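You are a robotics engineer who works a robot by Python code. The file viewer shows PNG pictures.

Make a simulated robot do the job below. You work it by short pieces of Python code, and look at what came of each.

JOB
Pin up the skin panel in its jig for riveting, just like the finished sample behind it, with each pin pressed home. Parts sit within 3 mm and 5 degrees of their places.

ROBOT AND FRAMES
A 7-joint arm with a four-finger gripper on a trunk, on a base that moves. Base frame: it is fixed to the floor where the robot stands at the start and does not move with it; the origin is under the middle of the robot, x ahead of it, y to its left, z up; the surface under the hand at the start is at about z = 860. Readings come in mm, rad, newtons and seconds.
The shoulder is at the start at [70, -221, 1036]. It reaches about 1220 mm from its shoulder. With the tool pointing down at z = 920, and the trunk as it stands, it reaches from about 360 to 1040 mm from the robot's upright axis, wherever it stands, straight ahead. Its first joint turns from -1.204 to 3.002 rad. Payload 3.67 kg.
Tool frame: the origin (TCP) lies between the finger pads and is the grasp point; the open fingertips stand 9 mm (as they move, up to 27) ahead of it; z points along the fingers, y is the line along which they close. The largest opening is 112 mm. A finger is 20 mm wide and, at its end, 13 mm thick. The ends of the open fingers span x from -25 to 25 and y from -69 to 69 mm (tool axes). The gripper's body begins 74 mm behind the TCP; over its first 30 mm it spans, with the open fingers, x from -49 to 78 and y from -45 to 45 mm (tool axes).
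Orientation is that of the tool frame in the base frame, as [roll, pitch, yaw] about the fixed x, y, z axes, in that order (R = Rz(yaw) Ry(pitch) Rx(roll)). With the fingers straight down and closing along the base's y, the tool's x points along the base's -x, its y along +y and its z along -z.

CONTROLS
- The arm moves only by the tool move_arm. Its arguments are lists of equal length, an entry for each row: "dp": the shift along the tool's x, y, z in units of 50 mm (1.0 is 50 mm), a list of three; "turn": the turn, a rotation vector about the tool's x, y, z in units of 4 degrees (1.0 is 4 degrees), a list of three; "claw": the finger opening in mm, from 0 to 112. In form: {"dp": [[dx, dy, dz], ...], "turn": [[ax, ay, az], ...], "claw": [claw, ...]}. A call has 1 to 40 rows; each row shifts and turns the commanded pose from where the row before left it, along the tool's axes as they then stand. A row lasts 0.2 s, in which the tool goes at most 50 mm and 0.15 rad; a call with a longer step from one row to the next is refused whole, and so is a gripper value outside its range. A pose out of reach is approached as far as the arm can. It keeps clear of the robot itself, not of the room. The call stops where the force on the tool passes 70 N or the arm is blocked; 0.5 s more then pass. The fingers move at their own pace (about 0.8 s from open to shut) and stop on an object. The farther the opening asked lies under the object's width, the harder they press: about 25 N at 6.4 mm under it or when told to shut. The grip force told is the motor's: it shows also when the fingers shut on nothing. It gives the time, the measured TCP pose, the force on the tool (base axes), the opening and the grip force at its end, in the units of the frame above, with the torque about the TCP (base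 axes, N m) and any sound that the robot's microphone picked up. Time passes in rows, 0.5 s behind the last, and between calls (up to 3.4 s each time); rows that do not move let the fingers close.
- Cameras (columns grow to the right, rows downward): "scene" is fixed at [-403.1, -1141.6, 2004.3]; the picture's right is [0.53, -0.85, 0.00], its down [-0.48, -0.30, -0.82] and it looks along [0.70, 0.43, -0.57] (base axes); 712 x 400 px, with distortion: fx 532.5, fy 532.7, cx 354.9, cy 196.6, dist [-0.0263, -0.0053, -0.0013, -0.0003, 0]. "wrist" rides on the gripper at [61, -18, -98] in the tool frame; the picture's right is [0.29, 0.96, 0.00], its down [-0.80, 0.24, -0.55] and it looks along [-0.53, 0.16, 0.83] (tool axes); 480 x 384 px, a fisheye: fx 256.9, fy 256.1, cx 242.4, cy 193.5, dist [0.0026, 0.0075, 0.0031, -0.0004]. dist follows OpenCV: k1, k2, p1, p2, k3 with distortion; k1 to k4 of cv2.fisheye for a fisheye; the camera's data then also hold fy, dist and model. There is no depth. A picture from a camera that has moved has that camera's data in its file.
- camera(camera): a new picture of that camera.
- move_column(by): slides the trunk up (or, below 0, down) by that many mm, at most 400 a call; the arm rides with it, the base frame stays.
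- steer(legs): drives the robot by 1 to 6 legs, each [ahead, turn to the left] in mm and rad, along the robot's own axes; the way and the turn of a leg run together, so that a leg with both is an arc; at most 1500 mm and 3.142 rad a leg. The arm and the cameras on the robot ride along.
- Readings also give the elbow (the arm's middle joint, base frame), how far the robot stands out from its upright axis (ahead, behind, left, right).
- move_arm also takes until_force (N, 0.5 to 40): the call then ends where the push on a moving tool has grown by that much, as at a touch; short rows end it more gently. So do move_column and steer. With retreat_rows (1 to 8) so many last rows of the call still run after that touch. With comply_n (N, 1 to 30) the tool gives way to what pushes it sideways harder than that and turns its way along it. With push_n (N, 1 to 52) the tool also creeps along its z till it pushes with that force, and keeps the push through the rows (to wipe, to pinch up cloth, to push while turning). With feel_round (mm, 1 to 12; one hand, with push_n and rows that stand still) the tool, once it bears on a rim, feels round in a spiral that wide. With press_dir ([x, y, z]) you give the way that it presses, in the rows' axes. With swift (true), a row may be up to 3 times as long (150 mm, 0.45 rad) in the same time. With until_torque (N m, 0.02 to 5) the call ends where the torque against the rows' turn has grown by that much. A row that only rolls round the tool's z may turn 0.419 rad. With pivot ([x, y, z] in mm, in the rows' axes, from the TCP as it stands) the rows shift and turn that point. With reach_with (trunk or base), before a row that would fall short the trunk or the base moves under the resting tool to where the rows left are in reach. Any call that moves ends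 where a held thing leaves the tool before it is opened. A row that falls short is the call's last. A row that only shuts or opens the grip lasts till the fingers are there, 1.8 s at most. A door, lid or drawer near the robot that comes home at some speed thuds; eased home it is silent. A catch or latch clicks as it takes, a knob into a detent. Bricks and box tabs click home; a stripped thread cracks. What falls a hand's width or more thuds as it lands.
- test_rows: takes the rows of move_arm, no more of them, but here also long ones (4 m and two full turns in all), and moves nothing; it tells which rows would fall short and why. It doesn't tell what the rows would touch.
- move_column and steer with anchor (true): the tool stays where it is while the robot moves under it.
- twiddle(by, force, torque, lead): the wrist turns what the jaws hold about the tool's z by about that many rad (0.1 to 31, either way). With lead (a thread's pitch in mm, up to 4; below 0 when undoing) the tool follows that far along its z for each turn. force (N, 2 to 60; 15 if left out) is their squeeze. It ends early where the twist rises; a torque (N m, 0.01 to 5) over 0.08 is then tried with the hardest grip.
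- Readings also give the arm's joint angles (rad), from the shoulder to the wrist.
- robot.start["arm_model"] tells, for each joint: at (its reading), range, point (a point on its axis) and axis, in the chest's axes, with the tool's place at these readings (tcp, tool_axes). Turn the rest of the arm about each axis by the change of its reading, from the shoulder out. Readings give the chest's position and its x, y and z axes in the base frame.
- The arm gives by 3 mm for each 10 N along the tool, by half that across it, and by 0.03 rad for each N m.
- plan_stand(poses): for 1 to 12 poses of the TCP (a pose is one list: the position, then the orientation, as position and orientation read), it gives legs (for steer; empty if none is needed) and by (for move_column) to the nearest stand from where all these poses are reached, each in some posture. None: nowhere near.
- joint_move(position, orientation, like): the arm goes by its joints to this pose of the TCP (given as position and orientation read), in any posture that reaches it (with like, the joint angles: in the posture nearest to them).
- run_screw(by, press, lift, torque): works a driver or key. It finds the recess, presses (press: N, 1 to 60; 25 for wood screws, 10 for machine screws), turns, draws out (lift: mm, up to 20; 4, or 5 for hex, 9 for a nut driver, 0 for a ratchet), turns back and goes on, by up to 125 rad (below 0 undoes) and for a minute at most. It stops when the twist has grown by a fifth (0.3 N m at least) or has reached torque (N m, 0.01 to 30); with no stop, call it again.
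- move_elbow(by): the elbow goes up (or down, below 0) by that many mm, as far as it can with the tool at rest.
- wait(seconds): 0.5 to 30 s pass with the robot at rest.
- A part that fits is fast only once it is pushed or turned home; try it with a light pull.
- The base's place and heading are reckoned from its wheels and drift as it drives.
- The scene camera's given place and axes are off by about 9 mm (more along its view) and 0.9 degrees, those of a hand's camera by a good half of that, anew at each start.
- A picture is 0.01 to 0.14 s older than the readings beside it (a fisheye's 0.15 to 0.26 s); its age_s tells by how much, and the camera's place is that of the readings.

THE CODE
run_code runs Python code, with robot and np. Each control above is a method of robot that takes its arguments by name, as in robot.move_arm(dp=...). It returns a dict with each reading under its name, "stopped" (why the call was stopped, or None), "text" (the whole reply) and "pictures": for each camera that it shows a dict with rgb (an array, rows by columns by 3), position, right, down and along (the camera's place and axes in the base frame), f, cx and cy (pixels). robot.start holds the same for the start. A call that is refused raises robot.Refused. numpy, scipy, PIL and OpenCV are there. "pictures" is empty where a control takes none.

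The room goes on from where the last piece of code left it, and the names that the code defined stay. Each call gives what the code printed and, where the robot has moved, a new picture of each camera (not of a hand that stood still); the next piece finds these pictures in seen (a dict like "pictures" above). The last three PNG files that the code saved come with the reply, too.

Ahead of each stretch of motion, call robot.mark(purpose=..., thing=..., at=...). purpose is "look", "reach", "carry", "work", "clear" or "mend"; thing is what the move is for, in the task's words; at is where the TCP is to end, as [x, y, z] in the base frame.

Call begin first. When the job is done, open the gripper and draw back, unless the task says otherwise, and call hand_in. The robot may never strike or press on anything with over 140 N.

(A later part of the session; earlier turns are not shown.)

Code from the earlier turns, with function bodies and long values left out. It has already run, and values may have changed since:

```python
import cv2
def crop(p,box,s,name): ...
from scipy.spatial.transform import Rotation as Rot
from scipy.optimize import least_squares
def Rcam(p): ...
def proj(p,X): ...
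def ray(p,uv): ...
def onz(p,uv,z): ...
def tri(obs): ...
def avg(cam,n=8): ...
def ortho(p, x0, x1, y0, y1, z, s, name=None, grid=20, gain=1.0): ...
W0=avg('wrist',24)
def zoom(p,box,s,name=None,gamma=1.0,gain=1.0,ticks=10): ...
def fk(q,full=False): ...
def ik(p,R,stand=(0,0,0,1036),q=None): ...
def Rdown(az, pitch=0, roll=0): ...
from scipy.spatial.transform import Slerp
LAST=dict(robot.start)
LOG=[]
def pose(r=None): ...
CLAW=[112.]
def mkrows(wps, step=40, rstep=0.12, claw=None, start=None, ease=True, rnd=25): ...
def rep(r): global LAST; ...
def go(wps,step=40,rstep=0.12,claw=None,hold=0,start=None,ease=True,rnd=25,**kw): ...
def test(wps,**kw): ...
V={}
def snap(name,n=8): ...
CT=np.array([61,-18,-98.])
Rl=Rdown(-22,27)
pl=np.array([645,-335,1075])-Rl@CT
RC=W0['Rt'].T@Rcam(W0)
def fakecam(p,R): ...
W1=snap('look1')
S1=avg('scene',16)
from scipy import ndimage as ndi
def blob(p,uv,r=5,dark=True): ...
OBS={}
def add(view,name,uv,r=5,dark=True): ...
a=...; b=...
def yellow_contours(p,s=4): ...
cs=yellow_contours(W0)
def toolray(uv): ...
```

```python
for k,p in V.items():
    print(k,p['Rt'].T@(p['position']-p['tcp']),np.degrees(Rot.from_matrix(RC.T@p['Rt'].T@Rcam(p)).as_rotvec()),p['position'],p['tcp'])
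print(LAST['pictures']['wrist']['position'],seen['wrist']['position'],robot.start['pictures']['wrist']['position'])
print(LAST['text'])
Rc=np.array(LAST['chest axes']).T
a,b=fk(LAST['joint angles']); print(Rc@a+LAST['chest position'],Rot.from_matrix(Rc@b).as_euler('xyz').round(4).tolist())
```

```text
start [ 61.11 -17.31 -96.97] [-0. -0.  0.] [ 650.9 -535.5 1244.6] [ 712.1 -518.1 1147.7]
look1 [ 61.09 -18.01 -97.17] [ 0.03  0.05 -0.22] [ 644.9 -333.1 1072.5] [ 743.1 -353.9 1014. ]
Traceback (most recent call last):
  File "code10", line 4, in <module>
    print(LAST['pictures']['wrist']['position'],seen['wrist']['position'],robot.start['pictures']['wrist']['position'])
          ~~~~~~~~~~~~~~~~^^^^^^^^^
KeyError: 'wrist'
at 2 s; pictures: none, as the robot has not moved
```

```python
print(LAST['text'])
Rc=np.array(LAST['chest axes']).T
a,b=fk(LAST['joint angles']); print(Rc@a+LAST['chest position'],Rot.from_matrix(Rc@b).as_euler('xyz').round(4).tolist())
print(seen['wrist']['position'],W1['position'])
# pegs
add('start','pFb',(355.1,146.2),0); add('look1','pFb',(307.0,56.9),0)
add('start','pNb',(373.8,127.2),0); add('look1','pNb',(330.6,8.1),0)
add('start','pFt',(359.1,150.7),0); add('look1','pFt',(308.8,67.8),0)
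add('start','pNt',(378.6,130.7),0); add('look1','pNt',(334.7,16.5),0)
add('start','pNRb',(355.0,77.0),0); add('look1','pFLb',(426.0,143.3),0)
add('start','sm1',(202.0,246.6),3); add('look1','sm1',(160.9,227.3),3)
add('start','sm2',(212.0,251.6),3.5); add('look1','sm2',(173.6,230.2),3.5)
add('start','sm3',(222.2,256.2),3); add('look1','sm3',(187,233.5),3)
add('start','sm4',(302.3,293.5),3); add('look1','sm4',(311.2,258.3),3)
add('start','clFR',(280.0,151.6),3,False); add('look1','clFR',(180,106.3),5,False)
FING=[((134.6,108.0),(25,-56,9)),((131.4,145.6),(5,-56,9)),((130,162.5),(-5,-56,9)),((128.3,193),(-25,-56,9)),((354.0,168.6),(25,56,9)),((337.5,198.7),(5,56,9)),((329.2,212.6),(-5,56,9)),((314.0,237),(-25,56,9))]
SKIN=set('jFR jFM jH s1 s2 s3 s4 s5 s6 jNM jNL pFb pNb pNRb pFLb'.split())
PLANES={'skin':SKIN,'dbl':set('d1 d2 d3 d4 dH'.split())}
Z0={'skin':892,'dbl':873}
def corr(p,h,dv=np.zeros(6)):
    # h: mount error in tool axes (3 shift, 3 rot); dv: pose error of the view in base axes about the TCP
    Rt=Rcam(p)@RC.T; tcp=p['position']-Rt@CT0
    Rt=Rot.from_rotvec(dv[3:]).as_matrix()@Rt; tcp=tcp+dv[:3]
    M=Rt@Rot.from_rotvec(h[3:]).as_matrix()@RC
    c=dict(p); c.update(position=tcp+Rt@(CT0+h[:3]),right=M[:,0],down=M[:,1],along=M[:,2],tcpc=tcp,Rtc=Rt); return c
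CT0=np.array([61.1,-17.7,-97.5])
TC=dict(W0); TC.update(position=CT0,right=RC[:,0],down=RC[:,1],along=RC[:,2])
def bundle(views,sp=0.3,sr=0.0015,usef=True,verbose=True):
    names=[n for n in OBS if len([v for v in OBS[n] if v in views])>=2 or (any(v in views for v in OBS[n]) and any(n in s for s in PLANES.values()))]
    pk=[k for k in PLANES if any(n in PLANES[k] for n in names)]
    X0=[]
    for n in names:
        ob=[(V[v],uv) for v,uv in OBS[n].items() if v in views]
        k=[k for k in pk if n in PLANES[k]]
        X0.append(onz(ob[-1][0],ob[-1][1],Z0[k[0]]) if k else tri(ob)[0])
    nv=len(views); x0=np.r_[np.zeros(6+6*nv),[Z0[k] for k in pk],np.zeros(3),np.ravel(X0)]
    idx={v:[i for i,n in enumerate(names) if v in OBS[n]] for v in views}
    uvs={v:np.array([OBS[names[i]][v] for i in idx[v]]) for v in views}
    def un(x): return x[:6],x[6:6+6*nv].reshape(nv,6),x[6+6*nv:6+6*nv+len(pk)],x[6+6*nv+len(pk):9+6*nv+len(pk)],x[9+6*nv+len(pk):].reshape(-1,3)
    FU=np.array([f[0] for f in FING]); FX=np.array([f[1] for f in FING],float)
    def res(x,parts=False):
        h,dv,zs,fp,X=un(x); r={}
        for j,v in enumerate(views): r[v]=(proj(corr(V[v],h,dv[j]),X[idx[v]])-uvs[v]).ravel()/0.25
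        r['h']=h/np.array([3,3,3,.007,.007,.007]); r['dv']=(dv/np.array([sp]*3+[sr]*3)).ravel()
        r['pl']=np.array([(X[i,2]-zs[j])/0.15 for j,k in enumerate(pk) for i,n in enumerate(names) if n in PLANES[k]])
        F=FX.copy(); F[:,1]+=np.sign(F[:,1])*fp[0]; F[:,2]+=fp[1]; F[:,0]-=np.sign(F[:,0])*fp[2]*(abs(F[:,0])>10)
        r['fp']=fp/[0.4,0.5,0.6]
        if usef: r['f']=(proj(corr(TC,h),F)-FU).ravel()/0.7
        return r if parts else np.concatenate(list(r.values()))
    s=least_squares(res,x0,x_scale='jac'); h,dv,zs,fp,X=un(s.x)
    sd=np.sqrt(np.diag(np.linalg.inv(s.jac.T@s.jac)))
    if verbose:
        print('h',h[:3],np.degrees(h[3:]),'sd',sd[:3],np.degrees(sd[3:6]),'z',dict(zip(pk,zs.round(2))),un(sd)[2],'fp',fp)
        for j,v in enumerate(views): print(' ',v,dv[j,:3],np.degrees(dv[j,3:]))
        print({k:round(float(np.sqrt(np.mean(a**2))),2) for k,a in res(s.x,True).items() if len(a)})
        rr=res(s.x,True)
        for v in views:
            e=np.linalg.norm(rr[v].reshape(-1,2),axis=1)*.25
            bad=[(names[i],round(float(a),1)) for i,a in zip(idx[v],e) if a>0.7]
            if bad: print('  bad',v,bad)
    return h,{v:corr(V[v],h,dv[j]) for j,v in enumerate(views)},dict(zip(names,X))
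H,C,X=bundle(['start','look1'],usef=False)
H,C,X=bundle(['start','look1'])
for n in X: print(n,X[n])
```

```text
t: 1.9
position: [743.1, -353.9, 1014.0]
orientation: [-3.14, 0.475, 2.754]
force: [-0.3, -0.5, 1.5]
ft_torque: [0.03, 0.04, 0.0]
width: 112.0
grip_force: 0.0
joint angles: [2.759, -0.117, -0.283, 1.976, 0.311, -0.37, -0.052]
elbow: [297.0, -172.3, 1503.2]
joints allow a turn about the tool's z of: [0.873, -4.189]
trunk travel left (down, up): [-484.0, 356.0]
robot x, y, heading: [0.8, 1.1, -0.003]
stands out: [794.0, 280.0, 300.0, 428.0]
chest position: [1.1, -1.0, 1036.3]
chest axes: [[1.0, -0.0002, -0.0002], [0.0002, 1.0, 0.0001], [0.0002, -0.0001, 1.0]]
[ 743.65 -354.64 1013.56] [-3.1383, 0.4738, 2.7559]
[ 644.9 -333.1 1072.5] [ 644.9 -333.1 1072.5]
h [ 1.55 -2.49 -3.45] [-0.25 -0.26  0.19] sd [2.79 2.65 2.54] [0.13 0.24 0.26] z {'skin': np.float64(891.95), 'dbl': np.float64(873.9)} [2.81 3.08] fp [ 0.  0. -0.]
  start [0.1  0.18 0.21] [ 0.04 -0.12  0.  ]
  look1 [-0.1  -0.18 -0.21] [ 0.03  0.11 -0.02]
{'start': 0.51, 'look1': 0.37, 'h': 0.74, 'dv': 0.71, 'pl': 0.12, 'fp': 0.0}
h [ 4.18  1.09 -4.35] [-0.11 -0.55  0.12] sd [0.5  0.39 0.93] [0.11 0.19 0.12] z {'skin': np.float64(891.5), 'dbl': np.float64(874.37)} [0.8  1.07] fp [ 0.14 -0.15  0.11]
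  start [0.26 0.18 0.2 ] [ 0.03 -0.13 -0.04]
  look1 [-0.26 -0.18 -0.2 ] [ 0.05  0.1  -0.01]
{'start': 0.5, 'look1': 0.4, 'h': 1.02, 'dv': 0.79, 'pl': 0.14, 'fp': 0.29, 'f': 0.43}
d1 [ 759.14 -600.9   874.37]
d2 [ 747.77 -631.01  874.39]
d3 [ 732.31 -672.3   874.39]
d4 [ 721.02 -702.23  874.4 ]
dH [ 685.4  -630.62  874.29]
jFR [ 742.27 -405.91  891.47]
jFM [ 771.15 -328.8   891.51]
jH [ 740.06 -255.18  891.5 ]
s1 [ 735.44 -424.86  891.51]
s2 [ 749.65 -387.22  891.49]
s3 [ 765.16 -345.72  891.5 ]
s4 [ 778.16 -310.73  891.52]
s5 [ 689.93 -237.12  891.51]
s6 [ 702.79 -202.53  891.5 ]
jNM [ 669.58 -291.09  891.5 ]
jNL [ 725.26 -141.78  891.5 ]
pFb [ 741.41 -317.49  891.51]
pNb [ 699.66 -301.99  891.51]
pFt [ 741.43 -317.06  908.21]
pNt [ 699.67 -301.71  908.54]
pNRb [ 640.87 -367.63  891.5 ]
pFLb [ 828.43 -179.07  891.5 ]
sm1 [ 961.73 -510.39  954.44]
sm2 [ 969.23 -491.88  954.46]
sm3 [ 975.57 -472.56  954.32]
sm4 [1046.9  -284.52  954.74]
clFR [ 786.53 -433.29  897.97]
at 2 s; pictures: none, as the robot has not moved
```

```python
def azv(a): return np.array([np.cos(np.radians(a)),np.sin(np.radians(a)),0])
def az(v): return float(np.degrees(np.arctan2(v[1],v[0])))
UP=np.array([0,0,1.])
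dn=az(X['d1']-X['d4'])-90; TH=20
Rg=Rdown(dn+90,TH)
def dbl_tcp(hc,hgt,tipz=26,w=42):
    # lowest finger corner 7.6 behind the hole's middle, hgt over the plate's top
    corner=hc-azv(dn)*(6.5+w/2)-azv(dn+90)*7.6+UP*hgt
    return corner-Rg@np.array([25,0,tipz])
ph=dbl_tcp(X['dH'],14); print(ph,dn)
wp=[(ph+UP*45,Rg,42),(ph,Rg,42)]
test(wp)
robot.mark(purpose='reach',thing='doubler',at=dbl_tcp(X['dH'],-10).tolist())
go(wp,hold=1)
W2=snap('dbl_hover')
zoom(W2,(0,0,480,384),3,'a.png',ticks=20)
zoom(W2,(140,60,310,230),7,'b.png')
```

```text
[ 662.12 -614.38  921.28] -20.617034200327808
16 every row is in reach
t 6.5 p [663.5, -614.5, 924.3] o [3.137, 0.353, -1.931] F [-0.5, 0.0, -0.1] T [0.02, 0.0, 0.01] w 43.2 g 0.0 stop None 
  q [2.819, 0.848, -0.201, 1.632, -0.41, -1.009, -1.52] ["joints allow a turn about the tool's z of: [5.585, -1.92]"]
at 6 s; pictures: scene, wrist, a.png, b.png
```

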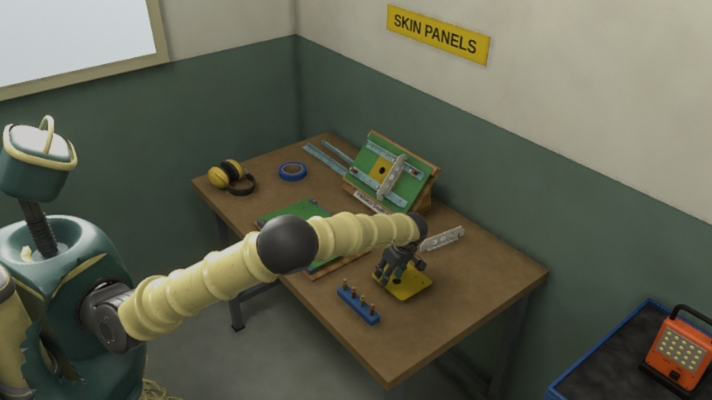

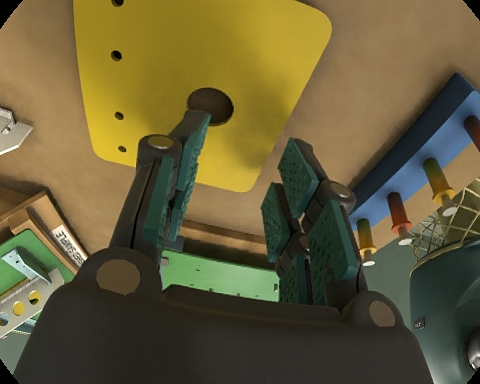

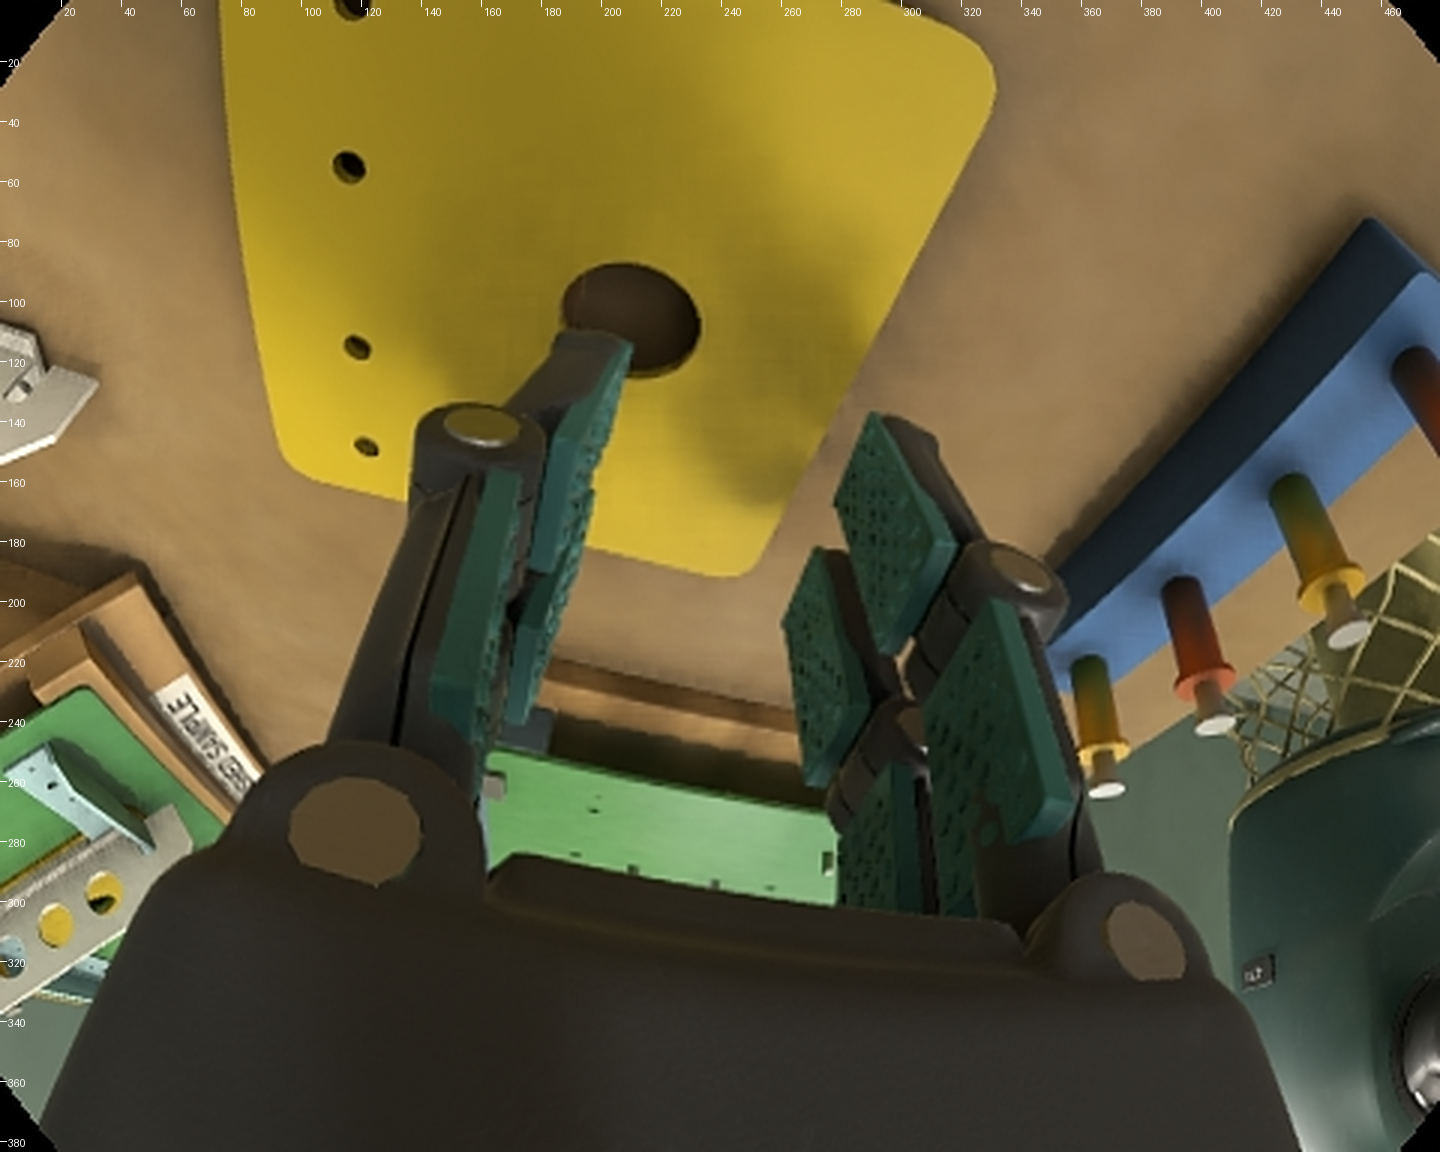

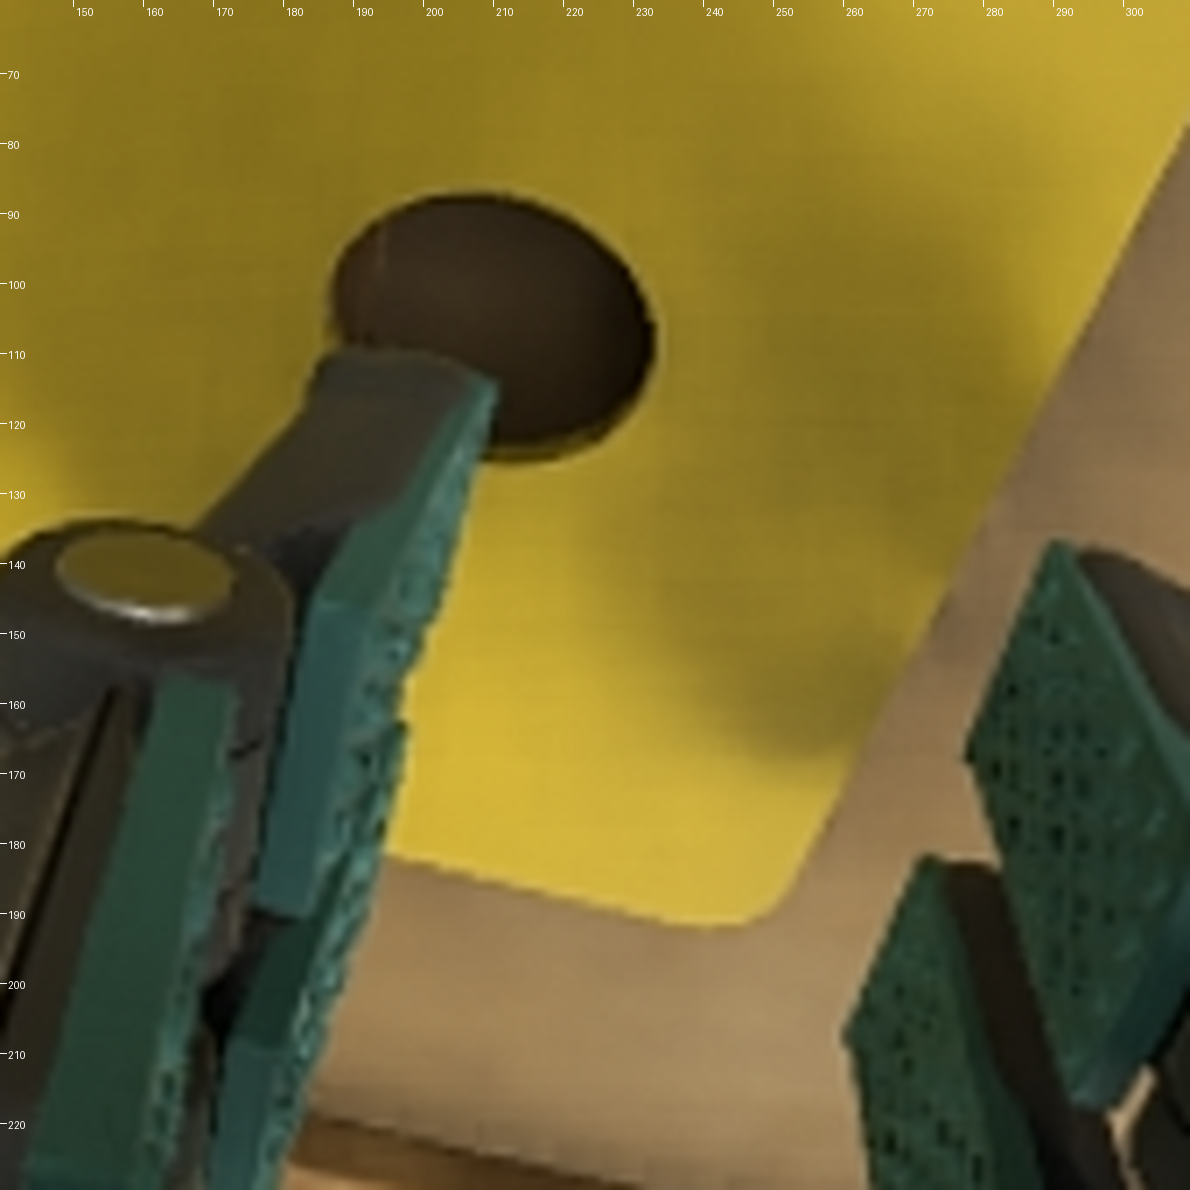

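```python
def samp(p,Xw,ch=None):
    uv=proj(p,Xw); a=p['rgb'].astype(float); g=a@np.array(ch if ch is not None else [.3,.55,.15])
    return ndi.map_coordinates(g,[uv[...,1],uv[...,0]],order=1,mode='nearest')
def circ(p,c,r,span=None,arc=(0,360),ch=None,frac=0.5,sign=1,R=np.eye(3),it=3,fixr=False):
    # rim of a hole (dark inside for sign=1): outermost crossing
    c=np.array(c,float); span=span or max(1.6,0.2*r); r0=r
    for _ in range(it):
        an=np.radians(np.linspace(arc[0],arc[1],48,endpoint=False)); D=np.stack([np.cos(an),np.sin(an),0*an],-1)
        rs=np.linspace(r+span,max(r-span,0),61)
        g=sign*samp(p,c+(D@R.T)[:,None,:]*rs[None,:,None],ch); pts=[]
        for d,a in zip(D,g):
            hi=np.median(a[:8]); lo=a.min(); t=hi-(hi-lo)*frac
            if hi-lo<6: continue
            i=np.argmax(a<t)
            if i==0: continue
            pts.append(d[:2]*(rs[i-1]+(rs[i]-rs[i-1])*(a[i-1]-t)/(a[i-1]-a[i])))
        pts=np.array(pts)
        s=least_squares(lambda x:np.linalg.norm(pts-x[:2],axis=1)-(r0 if fixr else x[2]),[0,0,r],loss='cauchy',f_scale=0.2)
        c=c+R@np.r_[s.x[:2],0]; r=s.x[2]
    return c,round(2*r,2),round(float(np.median(abs(s.fun))),2)
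C2=corr(W2,H)
print('tcp from picture',C2['tcpc'],W2['tcp'])
for n,r_,arc in [('dH',14,(70,350)),('d1',3,(0,360)),('d2',3,(0,360)),('d3',3,(0,360))]:
    uv={'dH':(209.5,106.5),'d1':(121.7,148.3),'d2':(118.7,115),'d3':(116,55)}[n]
    c,d,e=circ(C2,onz(C2,uv,874.4),r_,arc=arc,frac=0.3); print(n,c,d,e,c-X[n])
    add('dbl_hover',n,proj(C2,c),0)
    for v in ('start','look1'):
        c,d,e=circ(C[v],X[n],r_,span=2.8,frac=0.3); print('   ',v,proj(C[v],c)-OBS[n][v],d); add(v,n,proj(C[v],c),0)
print(add('dbl_hover','jFR',(197.7,269.7),3.5),proj(C2,X['jFR']),add('dbl_hover','jFM',(191.3,284.3),3.5),proj(C2,X['jFM']),add('dbl_hover','jNM',(256.3,295.3),3.5),proj(C2,X['jNM']))
H,C,X=bundle(['start','look1','dbl_hover'])
for n in 'd1 d2 d3 d4 dH pFb pNb'.split(): print(n,X[n])
T=corr(TC,H)
def onx(uv,x,ax=0):
    T=corr(TC,H); r=ray(T,uv)[0]; o=T['position']; return o+r*(x-o[ax])/r[ax]
for uv in [(290.3,136.3),(277,168),(271.3,181.3),(259.7,207.2)]: print(uv,onx(uv,21.6,1))
for uv in [(290.3,136.3),(210.8,113.8),(186,109.5)]: print(uv,onx(uv,25,0),onx(uv,26,2))
print(C['dbl_hover']['tcpc'])
```

```text
tcp from picture [ 663.92 -615.22  924.61] [ 663.5 -614.5  924.3]
dH [ 684.44 -628.7   874.4 ] 28.38 0.06 [-0.96  1.91  0.11]
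    start [-0.11  0.28] 28.3
    look1 [-0.13  0.51] 28.41
d1 [ 759.28 -597.95  874.4 ] 7.42 0.08 [0.14 2.95 0.03]
    start [-0.06  0.06] 6.95
    look1 [-0.04  0.1 ] 7.47
d2 [ 747.65 -628.32  874.4 ] 7.3 0.07 [-0.12  2.69  0.01]
    start [-0.02 -0.02] 6.91
    look1 [-0.08  0.03] 7.42
d3 [ 731.83 -670.21  874.4 ] 7.23 0.05 [-0.48  2.09  0.01]
    start [-0.01  0.05] 6.71
    look1 [0.05 0.06] 7.71
[197.51 269.85] [196.27 266.91] [190.59 288.55] [190.7  282.14] [255.7 300. ] [256.03 293.7 ]
h [ 2.03  1.42 -4.95] [0.   0.31 0.09] sd [0.39 0.37 0.68] [0.1  0.09 0.11] z {'skin': np.float64(892.84), 'dbl': np.float64(875.61)} [0.6  0.63] fp [-0.17 -0.45  0.42]
  start [0.94 0.45 0.4 ] [ 0.19 -0.33 -0.11]
  look1 [-0.7  -0.53  0.17] [-0.09  0.06  0.  ]
  dbl_hover [-0.24  0.08 -0.58] [-0.33  0.03  0.01]
{'start': 0.61, 'look1': 0.48, 'dbl_hover': 2.7, 'h': 0.82, 'dv': 1.9, 'pl': 0.8, 'fp': 0.7, 'f': 0.47}
  bad dbl_hover [('jFR', 1.7), ('jFM', 1.4), ('jNM', 1.2)]
d1 [ 756.83 -600.19  875.48]
d2 [ 745.57 -629.87  875.63]
d3 [ 730.56 -670.82  875.69]
d4 [ 718.82 -700.81  875.63]
dH [ 683.67 -630.05  875.62]
pFb [ 739.5  -317.89  892.85]
pNb [ 698.13 -302.33  892.85]
(290.3, 136.3) [25.37 21.6  23.89]
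(277, 168) [ 5.05 21.6  24.68]
(271.3, 181.3) [-4.31 21.6  25.1 ]
(259.7, 207.2) [-25.02  21.6   26.75]
(290.3, 136.3) [25.   21.97 25.14] [24.74 22.23 26.  ]
(210.8, 113.8) [ 25.   -21.34  24.8 ] [ 24.64 -21.38  26.  ]
(186, 109.5) [ 25.   -33.84  21.72] [ 23.69 -34.45  26.  ]
[ 663.68 -615.14  924.03]
at 6 s; pictures: none, as the robot has not moved
```

```python
zoom(W2,(160,240,290,310),10,'a.png')
print(add('dbl_hover','jFM',(191.3,284.3),2.2),add('dbl_hover','jNM',(256.3,295.3),2.2))
H,C,X=bundle(['start','look1','dbl_hover'],0.5,0.004)
for n in 'd1 d2 d3 d4 dH pFb pNb'.split(): print(n,X[n])
c=C['dbl_hover']; print(c['tcpc'],Rot.from_matrix(c['Rtc']).as_euler('xyz').round(4).tolist(),Rot.from_matrix(corr(W2,H)['Rtc']).as_euler('xyz').round(4).tolist(),Rot.from_matrix(Rg).as_euler('xyz').round(4).tolist())
for uv in [(290.3,136.3),(277,168),(271.3,181.3),(259.7,207.2)]: print(uv,onx(uv,21.6,1))
for uv in [(290.3,136.3),(210.8,113.8),(186,109.5)]: print(uv,onx(uv,25,0),onx(uv,26,2))
# commanded pose if rows chain on the command
pm,Rm=W1['tcp'],W1['Rt']
Rcmd=Rl@Rm.T@Rg; pcmd=pl+Rl@Rm.T@(ph-pm); print('chained',pcmd,Rot.from_matrix(Rcmd).as_euler('xyz').round(4).tolist())
def fkb(r=None):
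    r=r or LAST; Rc=np.array(r['chest axes']).T; a,b=fk(r['joint angles']); return Rc@a+r['chest position'],Rc@b
a,b=fkb(); print('fk',a,Rot.from_matrix(b).as_euler('xyz').round(4).tolist())
```

```text
[191.38 284.38] [256.29 295.55]
h [ 3.47  1.16 -4.46] [-0.09 -0.21  0.13] sd [0.52 0.52 0.79] [0.16 0.16 0.13] z {'skin': np.float64(892.64), 'dbl': np.float64(875.24)} [0.75 0.79] fp [ 0.09 -0.    0.19]
  start [0.22 0.59 0.17] [ 0.11 -0.19 -0.17]
  look1 [-0.48 -0.46  0.3 ] [ 0.02  0.12 -0.12]
  dbl_hover [ 0.25 -0.13 -0.47] [ 0.05  0.21 -0.07]
{'start': 0.53, 'look1': 0.34, 'dbl_hover': 0.5, 'h': 0.83, 'dv': 0.67, 'pl': 0.15, 'fp': 0.23, 'f': 0.44}
d1 [ 757.42 -600.12  875.21]
d2 [ 745.97 -629.95  875.28]
d3 [ 730.61 -671.02  875.25]
d4 [ 719.11 -700.83  875.26]
dH [ 684.05 -629.9   875.2 ]
pFb [ 740.35 -317.7   892.65]
pNb [ 698.88 -302.12  892.65]
[ 664.17 -615.35  924.14] [3.1351, 0.3517, -1.9318] [3.1391, 0.3523, -1.9293] [3.1416, 0.3491, -1.9306]
(290.3, 136.3) [25.56 21.6  24.25]
(277, 168) [ 5.17 21.6  24.89]
(271.3, 181.3) [-4.23 21.6  25.25]
(259.7, 207.2) [-25.03  21.6   26.74]
(290.3, 136.3) [25.   22.15 26.07] [25.02 22.13 26.  ]
(210.8, 113.8) [ 25.   -21.45  25.9 ] [ 24.97 -21.46  26.  ]
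(186, 109.5) [ 25.   -34.07  22.93] [ 24.03 -34.5   26.  ]
chained [ 663.27 -615.91  922.18] [3.1376, 0.3506, -1.9276]
fk [ 663.72 -614.87  924.74] [3.1359, 0.35, -1.93]
at 6 s; pictures: a.png
```

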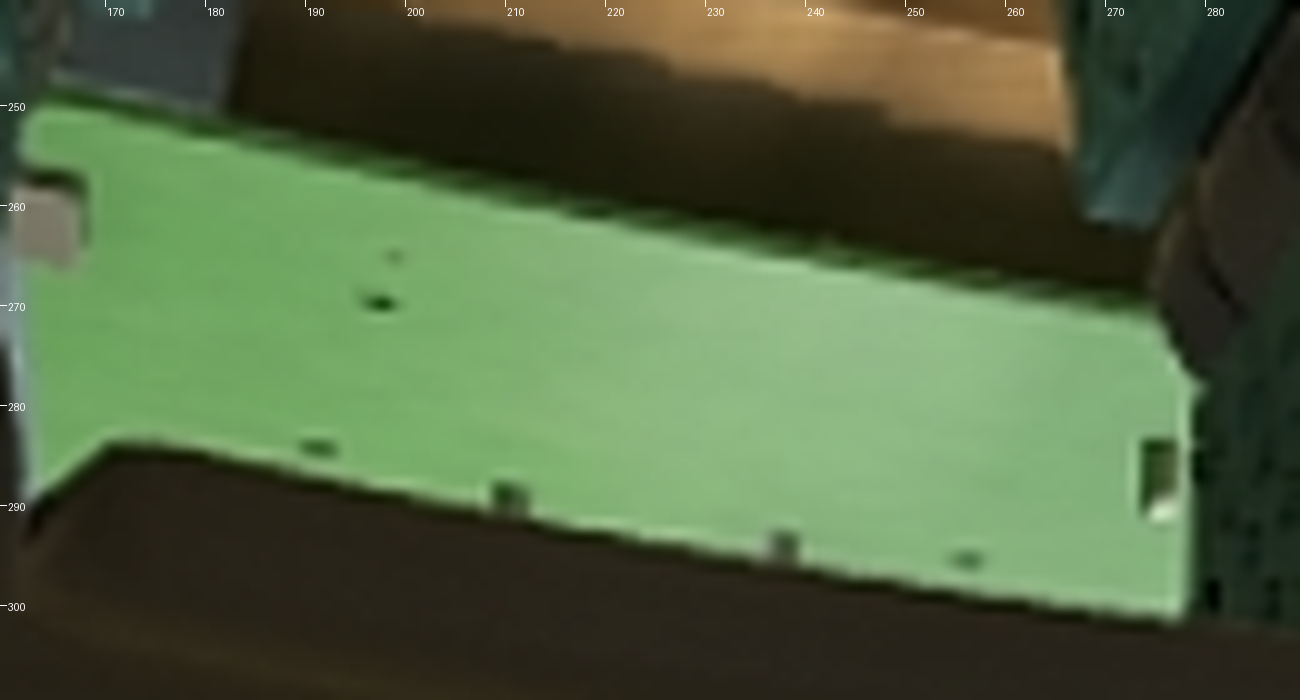

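```python
dn=az(X['d1']-X['d4'])-90; Rg=Rdown(dn+90,TH)
st=(c['tcpc'],c['Rtc'])
p1=dbl_tcp(X['dH'],7,w=43.2); p2=dbl_tcp(X['dH'],-10.8,w=43.2); print(dn,p1,p2)
go([(p1,Rg),(p2,Rg)],step=2.0,rnd=1,start=st,until_force=3)
W3=snap('dbl_in')
zoom(W3,(90,20,330,230),6,'b.png')
C3=corr(W3,H); print(C3['tcpc'])
for n in ('d1','d2','d3'):
    cc,d,e=circ(C3,X[n],3.5,span=2.8,frac=0.3); print(n,cc-X[n],d,e)
```

```text
-20.82763641392046 [ 660.28 -613.37  915.19] [ 660.28 -613.37  897.39]
t 9.5 p [657.7, -612.9, 903.6] o [-3.139, 0.346, -1.927] F [-0.3, -0.2, 0.5] T [-0.04, -0.01, -0.04] w 43.2 g 0.0 stop stopped in row 13: the force on the tool changed by as much as was asked; the commanded pose now lies on the row's line, as far along as the tool got 
  q [2.813, 0.857, -0.213, 1.658, -0.422, -0.965, -1.522] ["joints allow a turn about the tool's z of: [5.585, -1.92]", "stopped in row 13: the force on the tool changed by as much as was asked; the commanded pose now lies on the row's line, as far along as the tool got"]
[ 658.35 -613.    904.4 ]
d1 [0.53 0.63 0.  ] 7.22 0.07
d2 [0.64 0.27 0.  ] 7.2 0.05
d3 [ 0.45 -0.13  0.  ] 7.08 0.04
at 10 s; pictures: scene, wrist, b.png
```

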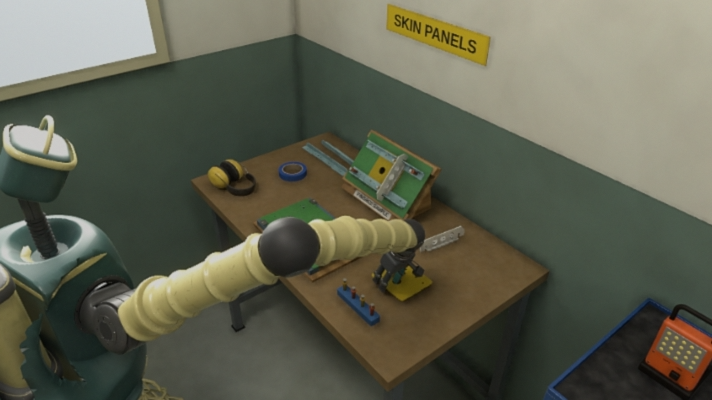

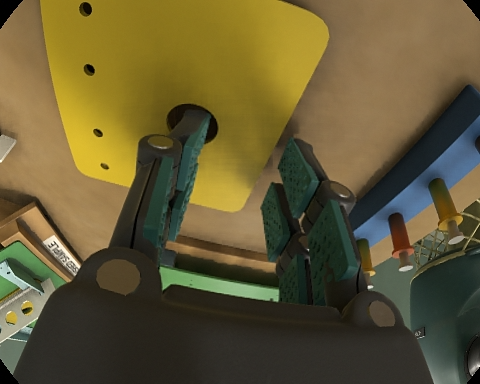

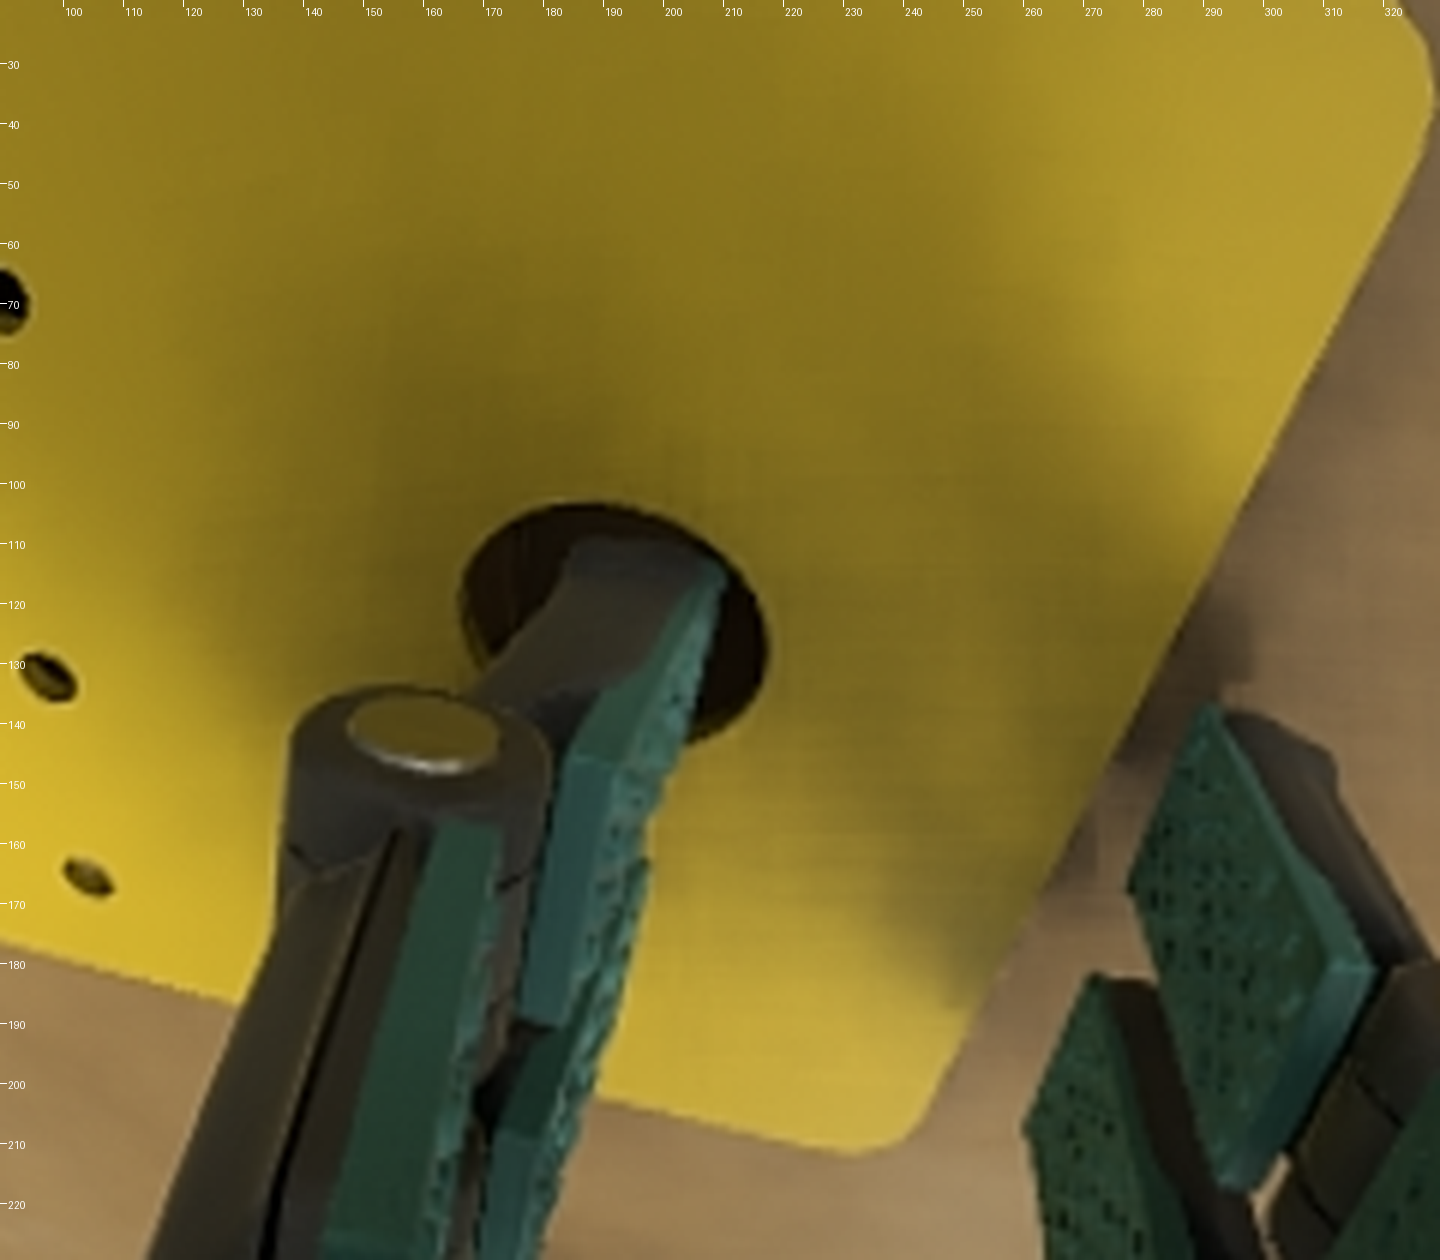

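```python
for n in ('d1','d2','d3','d4'):
    cc,d,e=circ(C3,X[n],3.5,span=2.8,frac=0.3); add('dbl_in',n,proj(C3,cc),0)
cc,d,e=circ(C3,X['dH'],14,arc=(150,380),frac=0.3); print(cc,d,e); add('dbl_in','dH',proj(C3,cc),0)
H,C,X=bundle(['start','look1','dbl_hover','dbl_in'],0.5,0.004)
c=C['dbl_in']; print(c['tcpc'],X['dH'])
def fing_in_hole(c,hc,w):
    for x in (25,5,-5):
        for y in (-w/2,-w/2-13):
            d=c['tcpc']+c['Rtc']@np.array([x,y,26])-hc; print((x,y),np.round([d@azv(dn+90),d@azv(dn),d[2],np.hypot(d[0],d[1])],1))
fing_in_hole(c,X['dH'],43.2)
```

```text
[ 684.06 -629.91  875.2 ] 28.27 0.05
h [ 3.4   1.21 -4.4 ] [-0.08 -0.19  0.14] sd [0.49 0.51 0.77] [0.15 0.14 0.13] z {'skin': np.float64(892.66), 'dbl': np.float64(875.5)} [0.71 0.71] fp [0.06 0.02 0.21]
  start [0.23 0.59 0.31] [ 0.08 -0.18 -0.15]
  look1 [-0.55 -0.56  0.29] [-0.03  0.13 -0.1 ]
  dbl_hover [ 0.14 -0.27 -0.34] [ 0.04  0.18 -0.05]
  dbl_in [ 0.17  0.24 -0.26] [ 0.03  0.11 -0.08]
{'start': 0.53, 'look1': 0.35, 'dbl_hover': 0.54, 'dbl_in': 0.21, 'h': 0.82, 'dv': 0.61, 'pl': 0.16, 'fp': 0.22, 'f': 0.45}
[ 658.53 -612.76  904.14] [ 683.93 -630.1   875.45]
(25, -21.6) [-7.3 -8.1 -4.2 10.9]
(25, -34.6) [-7.3  4.9 -4.2  8.7]
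(5, -21.6) [11.5 -8.2  2.6 14.1]
(5, -34.6) [11.5  4.8  2.7 12.5]
(-5, -21.6) [20.9 -8.3  6.  22.5]
(-5, -34.6) [20.9  4.7  6.1 21.4]
at 10 s; pictures: none, as the robot has not moved
```

```python
def rel(ds,**kw):
    p,R=pose(); wps=[]; 
    for d in ds: p=p+np.array(d,float); wps.append((p,R))
    return go(wps,**kw)
rel([azv(dn)*2.4-azv(dn+90)*0.4,-UP*7.5],step=1.5,rnd=0.3,ease=False,until_force=3)
W3=snap('dbl_in2')
zoom(W3,(90,20,330,230),6,'b.png')
C3=corr(W3,H); print(C3['tcpc'])
for n in ('d1','d2','d3'):
    cc,d,e=circ(C3,X[n],3.5,span=2.8,frac=0.3); print(n,cc-X[n],d,e)
cc,d,e=circ(C3,X['dH'],14,arc=(170,360),frac=0.3); print(cc,d,e)
fing_in_hole(C3,cc,43.2)
```

```text
t 11.4 p [661.9, -614.7, 901.4] o [-3.139, 0.346, -1.927] F [0.5, 1.1, 0.2] T [-0.03, 0.01, -0.01] w 43.2 g 0.1 stop stopped in row 7: the force on the tool changed by as much as was asked; the commanded pose now lies on the row's line, as far along as the tool got 
  q [2.801, 0.86, -0.206, 1.651, -0.422, -0.963, -1.525] ["joints allow a turn about the tool's z of: [5.585, -1.92]", "stopped in row 7: the force on the tool changed by as much as was asked; the commanded pose now lies on the row's line, as far along as the tool got"]
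[ 661.46 -613.81  899.48]
d1 [-0.79 -0.53  0.  ] 7.17 0.08
d2 [-0.59 -0.27  0.  ] 7.03 0.04
d3 [-0.47  0.16  0.  ] 6.95 0.04
[ 683.9  -630.52  875.45] 27.73 0.06
(25, -21.6) [-6.8 -5.1 -8.9  8.5]
(25, -34.6) [-6.8  7.9 -8.8 10.4]
(5, -21.6) [12.  -5.2 -2.  13.1]
(5, -34.6) [12.   7.8 -2.  14.3]
(-5, -21.6) [21.4 -5.3  1.4 22. ]
(-5, -34.6) [21.4  7.7  1.4 22.8]
at 11 s; pictures: scene, wrist, b.png
```

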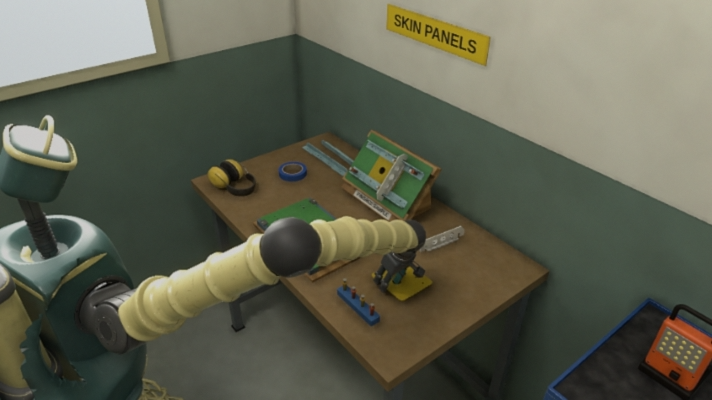

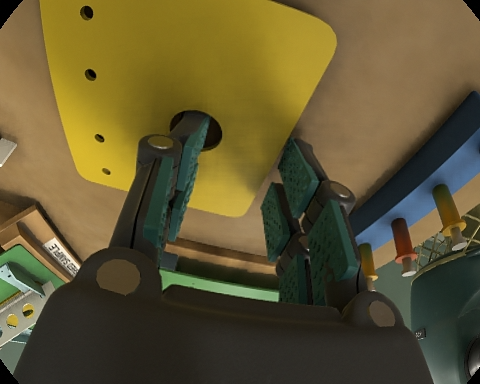

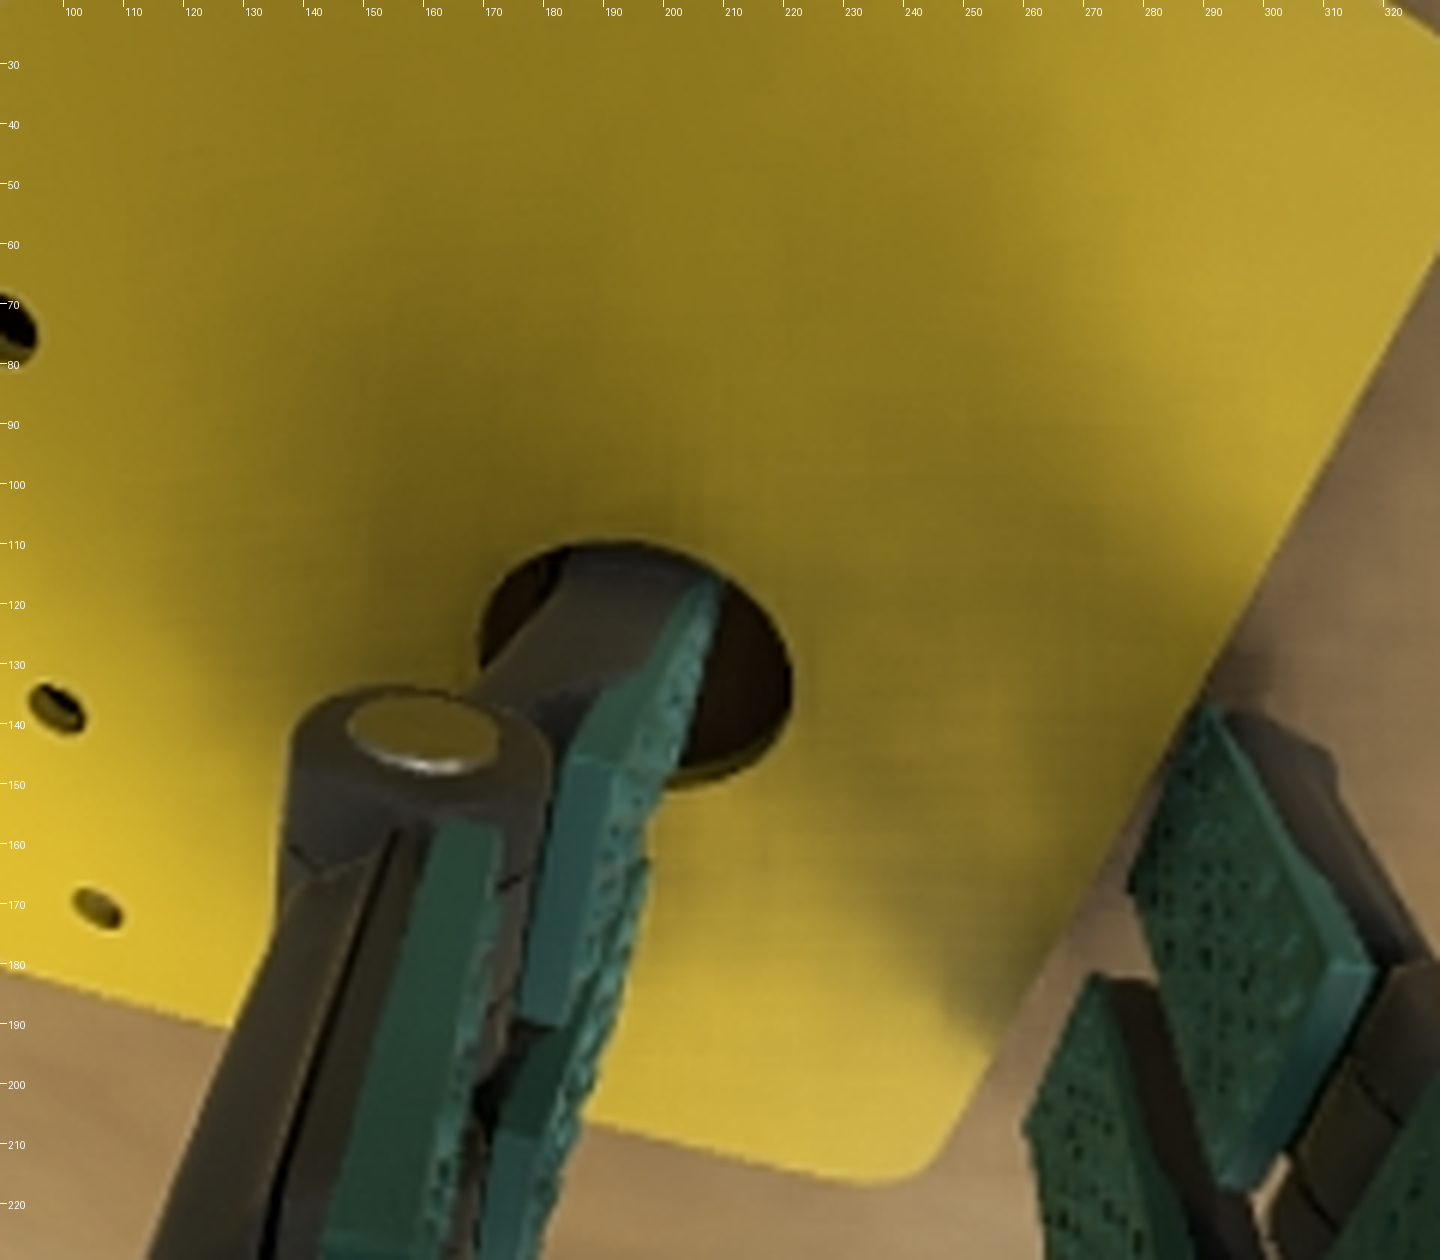

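```python
def locate(p,pts,uvs,sp=1.0,sr=0.004,pr=True):
    pts=np.array(pts);uvs=np.array(uvs)
    f=lambda d:np.r_[(proj(corr(p,H,d),pts)-uvs).ravel()/0.25,d[:3]/sp,d[3:]/sr]
    s=least_squares(f,np.zeros(6),x_scale=[1,1,1,.01,.01,.01]); c=corr(p,H,s.x)
    if pr: print('loc',c['tcpc'],'d',s.x[:3],np.degrees(s.x[3:]),'res',np.linalg.norm(proj(c,pts)-uvs,axis=1))
    return c
uv=[proj(C3,circ(C3,X[n],3.5,span=2.8,frac=0.3)[0]) for n in ('d1','d2','d3','d4')]+[proj(C3,cc)]
c=locate(W3,[X[n] for n in ('d1','d2','d3','d4','dH')],uv)
fing_in_hole(c,X['dH'],43.2); print(fkb()[0])
ortho(c,660,710,-655,-605,875.45,20,'a.png',5,gain=1.6)
```

```text
loc [ 661.05 -614.28  900.56] d [-0.4  -0.47  1.09] [-0.02  0.03 -0.06] res [0.02 0.09 0.03 0.08 0.1 ]
(25, -21.6) [-7.9 -5.2 -7.8  9.4]
(25, -34.6) [-7.8  7.8 -7.7 11. ]
(5, -21.6) [10.9 -5.3 -1.  12.2]
(5, -34.6) [11.   7.7 -0.9 13.4]
(-5, -21.6) [20.3 -5.4  2.5 21. ]
(-5, -34.6) [20.4  7.6  2.5 21.8]
[ 662.05 -613.84  901.69]
at 11 s; pictures: a.png
```

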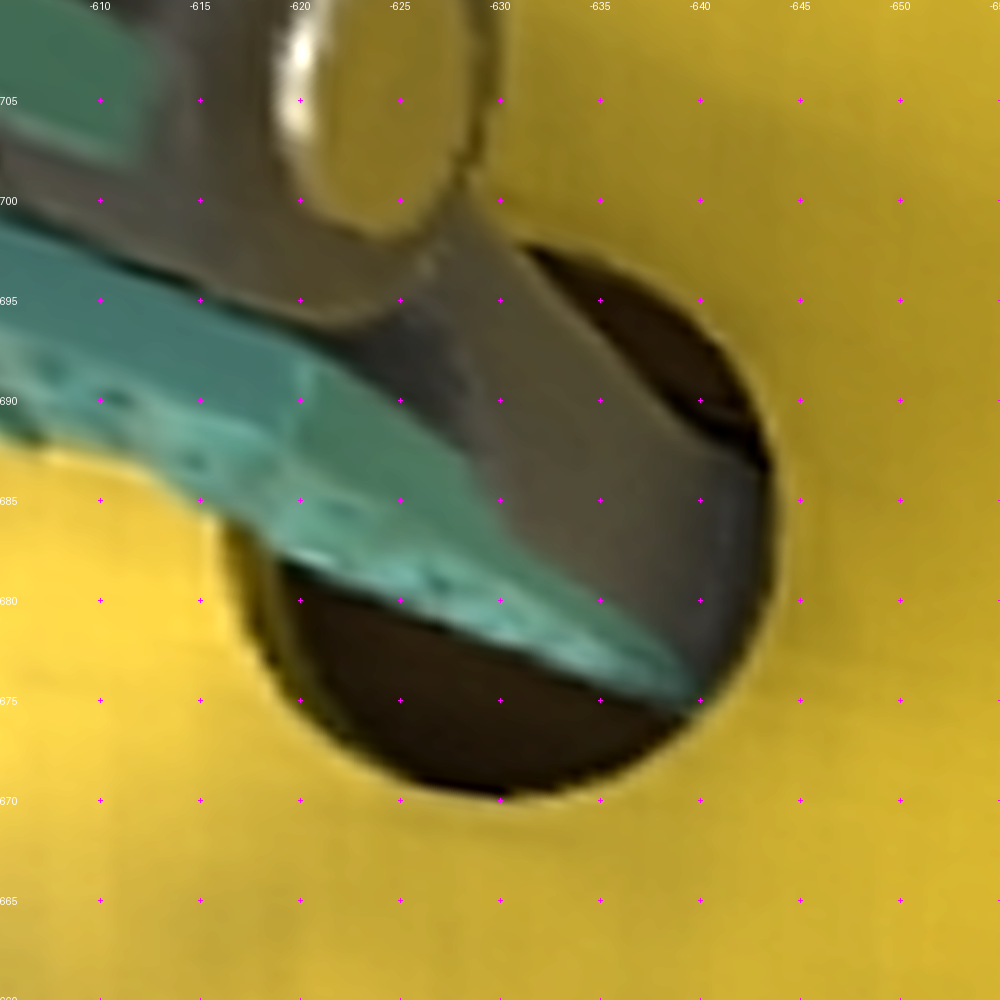

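```python
def rows_rel(items,**kw):
    # items: (shift in base axes, claw)
    p,R=pose()
    r=robot.move_arm(dp=[(R.T@np.array(d,float)/50).tolist() for d,c in items],turn=[[0,0,0]]*len(items),claw=[float(c) for d,c in items],**kw)
    CLAW[0]=float(items[-1][1]); return rep(r)
Z=np.zeros(3)
rows_rel([(-UP*2.2,42),(Z,42),(Z,26),(Z,26)])
W4=snap('dbl_grip')
zoom(W4,(60,0,340,230),5,'b.png')
def dbl_obs(p,c0,Xs,arc=(170,360)):
    uv=[proj(c0,circ(c0,Xs[n],3.5,span=3,frac=0.3)[0]) for n in ('d1','d2','d3','d4')]
    return uv+[proj(c0,circ(c0,Xs['dH'],14,span=3.5,arc=arc,frac=0.3)[0])]
DN=('d1','d2','d3','d4','dH')
uv4=dbl_obs(W4,corr(W4,H),X)
c4=locate(W4,[X[n] for n in DN],uv4,2,0.02)
fing_in_hole(c4,X['dH'],LAST['width'])
```

```text
t 12.5 p [662.0, -615.0, 901.4] o [-3.134, 0.348, -1.925] F [0.8, -1.3, 4.2] T [0.04, -0.03, 0.03] w 35.5 g 23.2 stop None 
  q [2.803, 0.862, -0.206, 1.651, -0.424, -0.962, -1.527] ['mean force: [0.35, -0.26, 4.04]', "joints allow a turn about the tool's z of: [5.585, -1.92]"]
loc [ 660.72 -614.76  900.92] d [-0.78 -0.75  1.42] [ 0.06  0.24 -1.5 ] res [0.04 0.07 0.08 0.09 0.04]
(25, -17.75) [-8.8 -9.6 -7.5 13. ]
(25, -30.75) [-9.1  3.4 -7.4  9.7]
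(5, -17.75) [ 9.9 -9.2 -0.6 13.6]
(5, -30.75) [ 9.7  3.8 -0.6 10.4]
(-5, -17.75) [19.3 -9.1  2.8 21.4]
(-5, -30.75) [19.1  3.9  2.9 19.5]
at 13 s; pictures: scene, wrist, b.png
```

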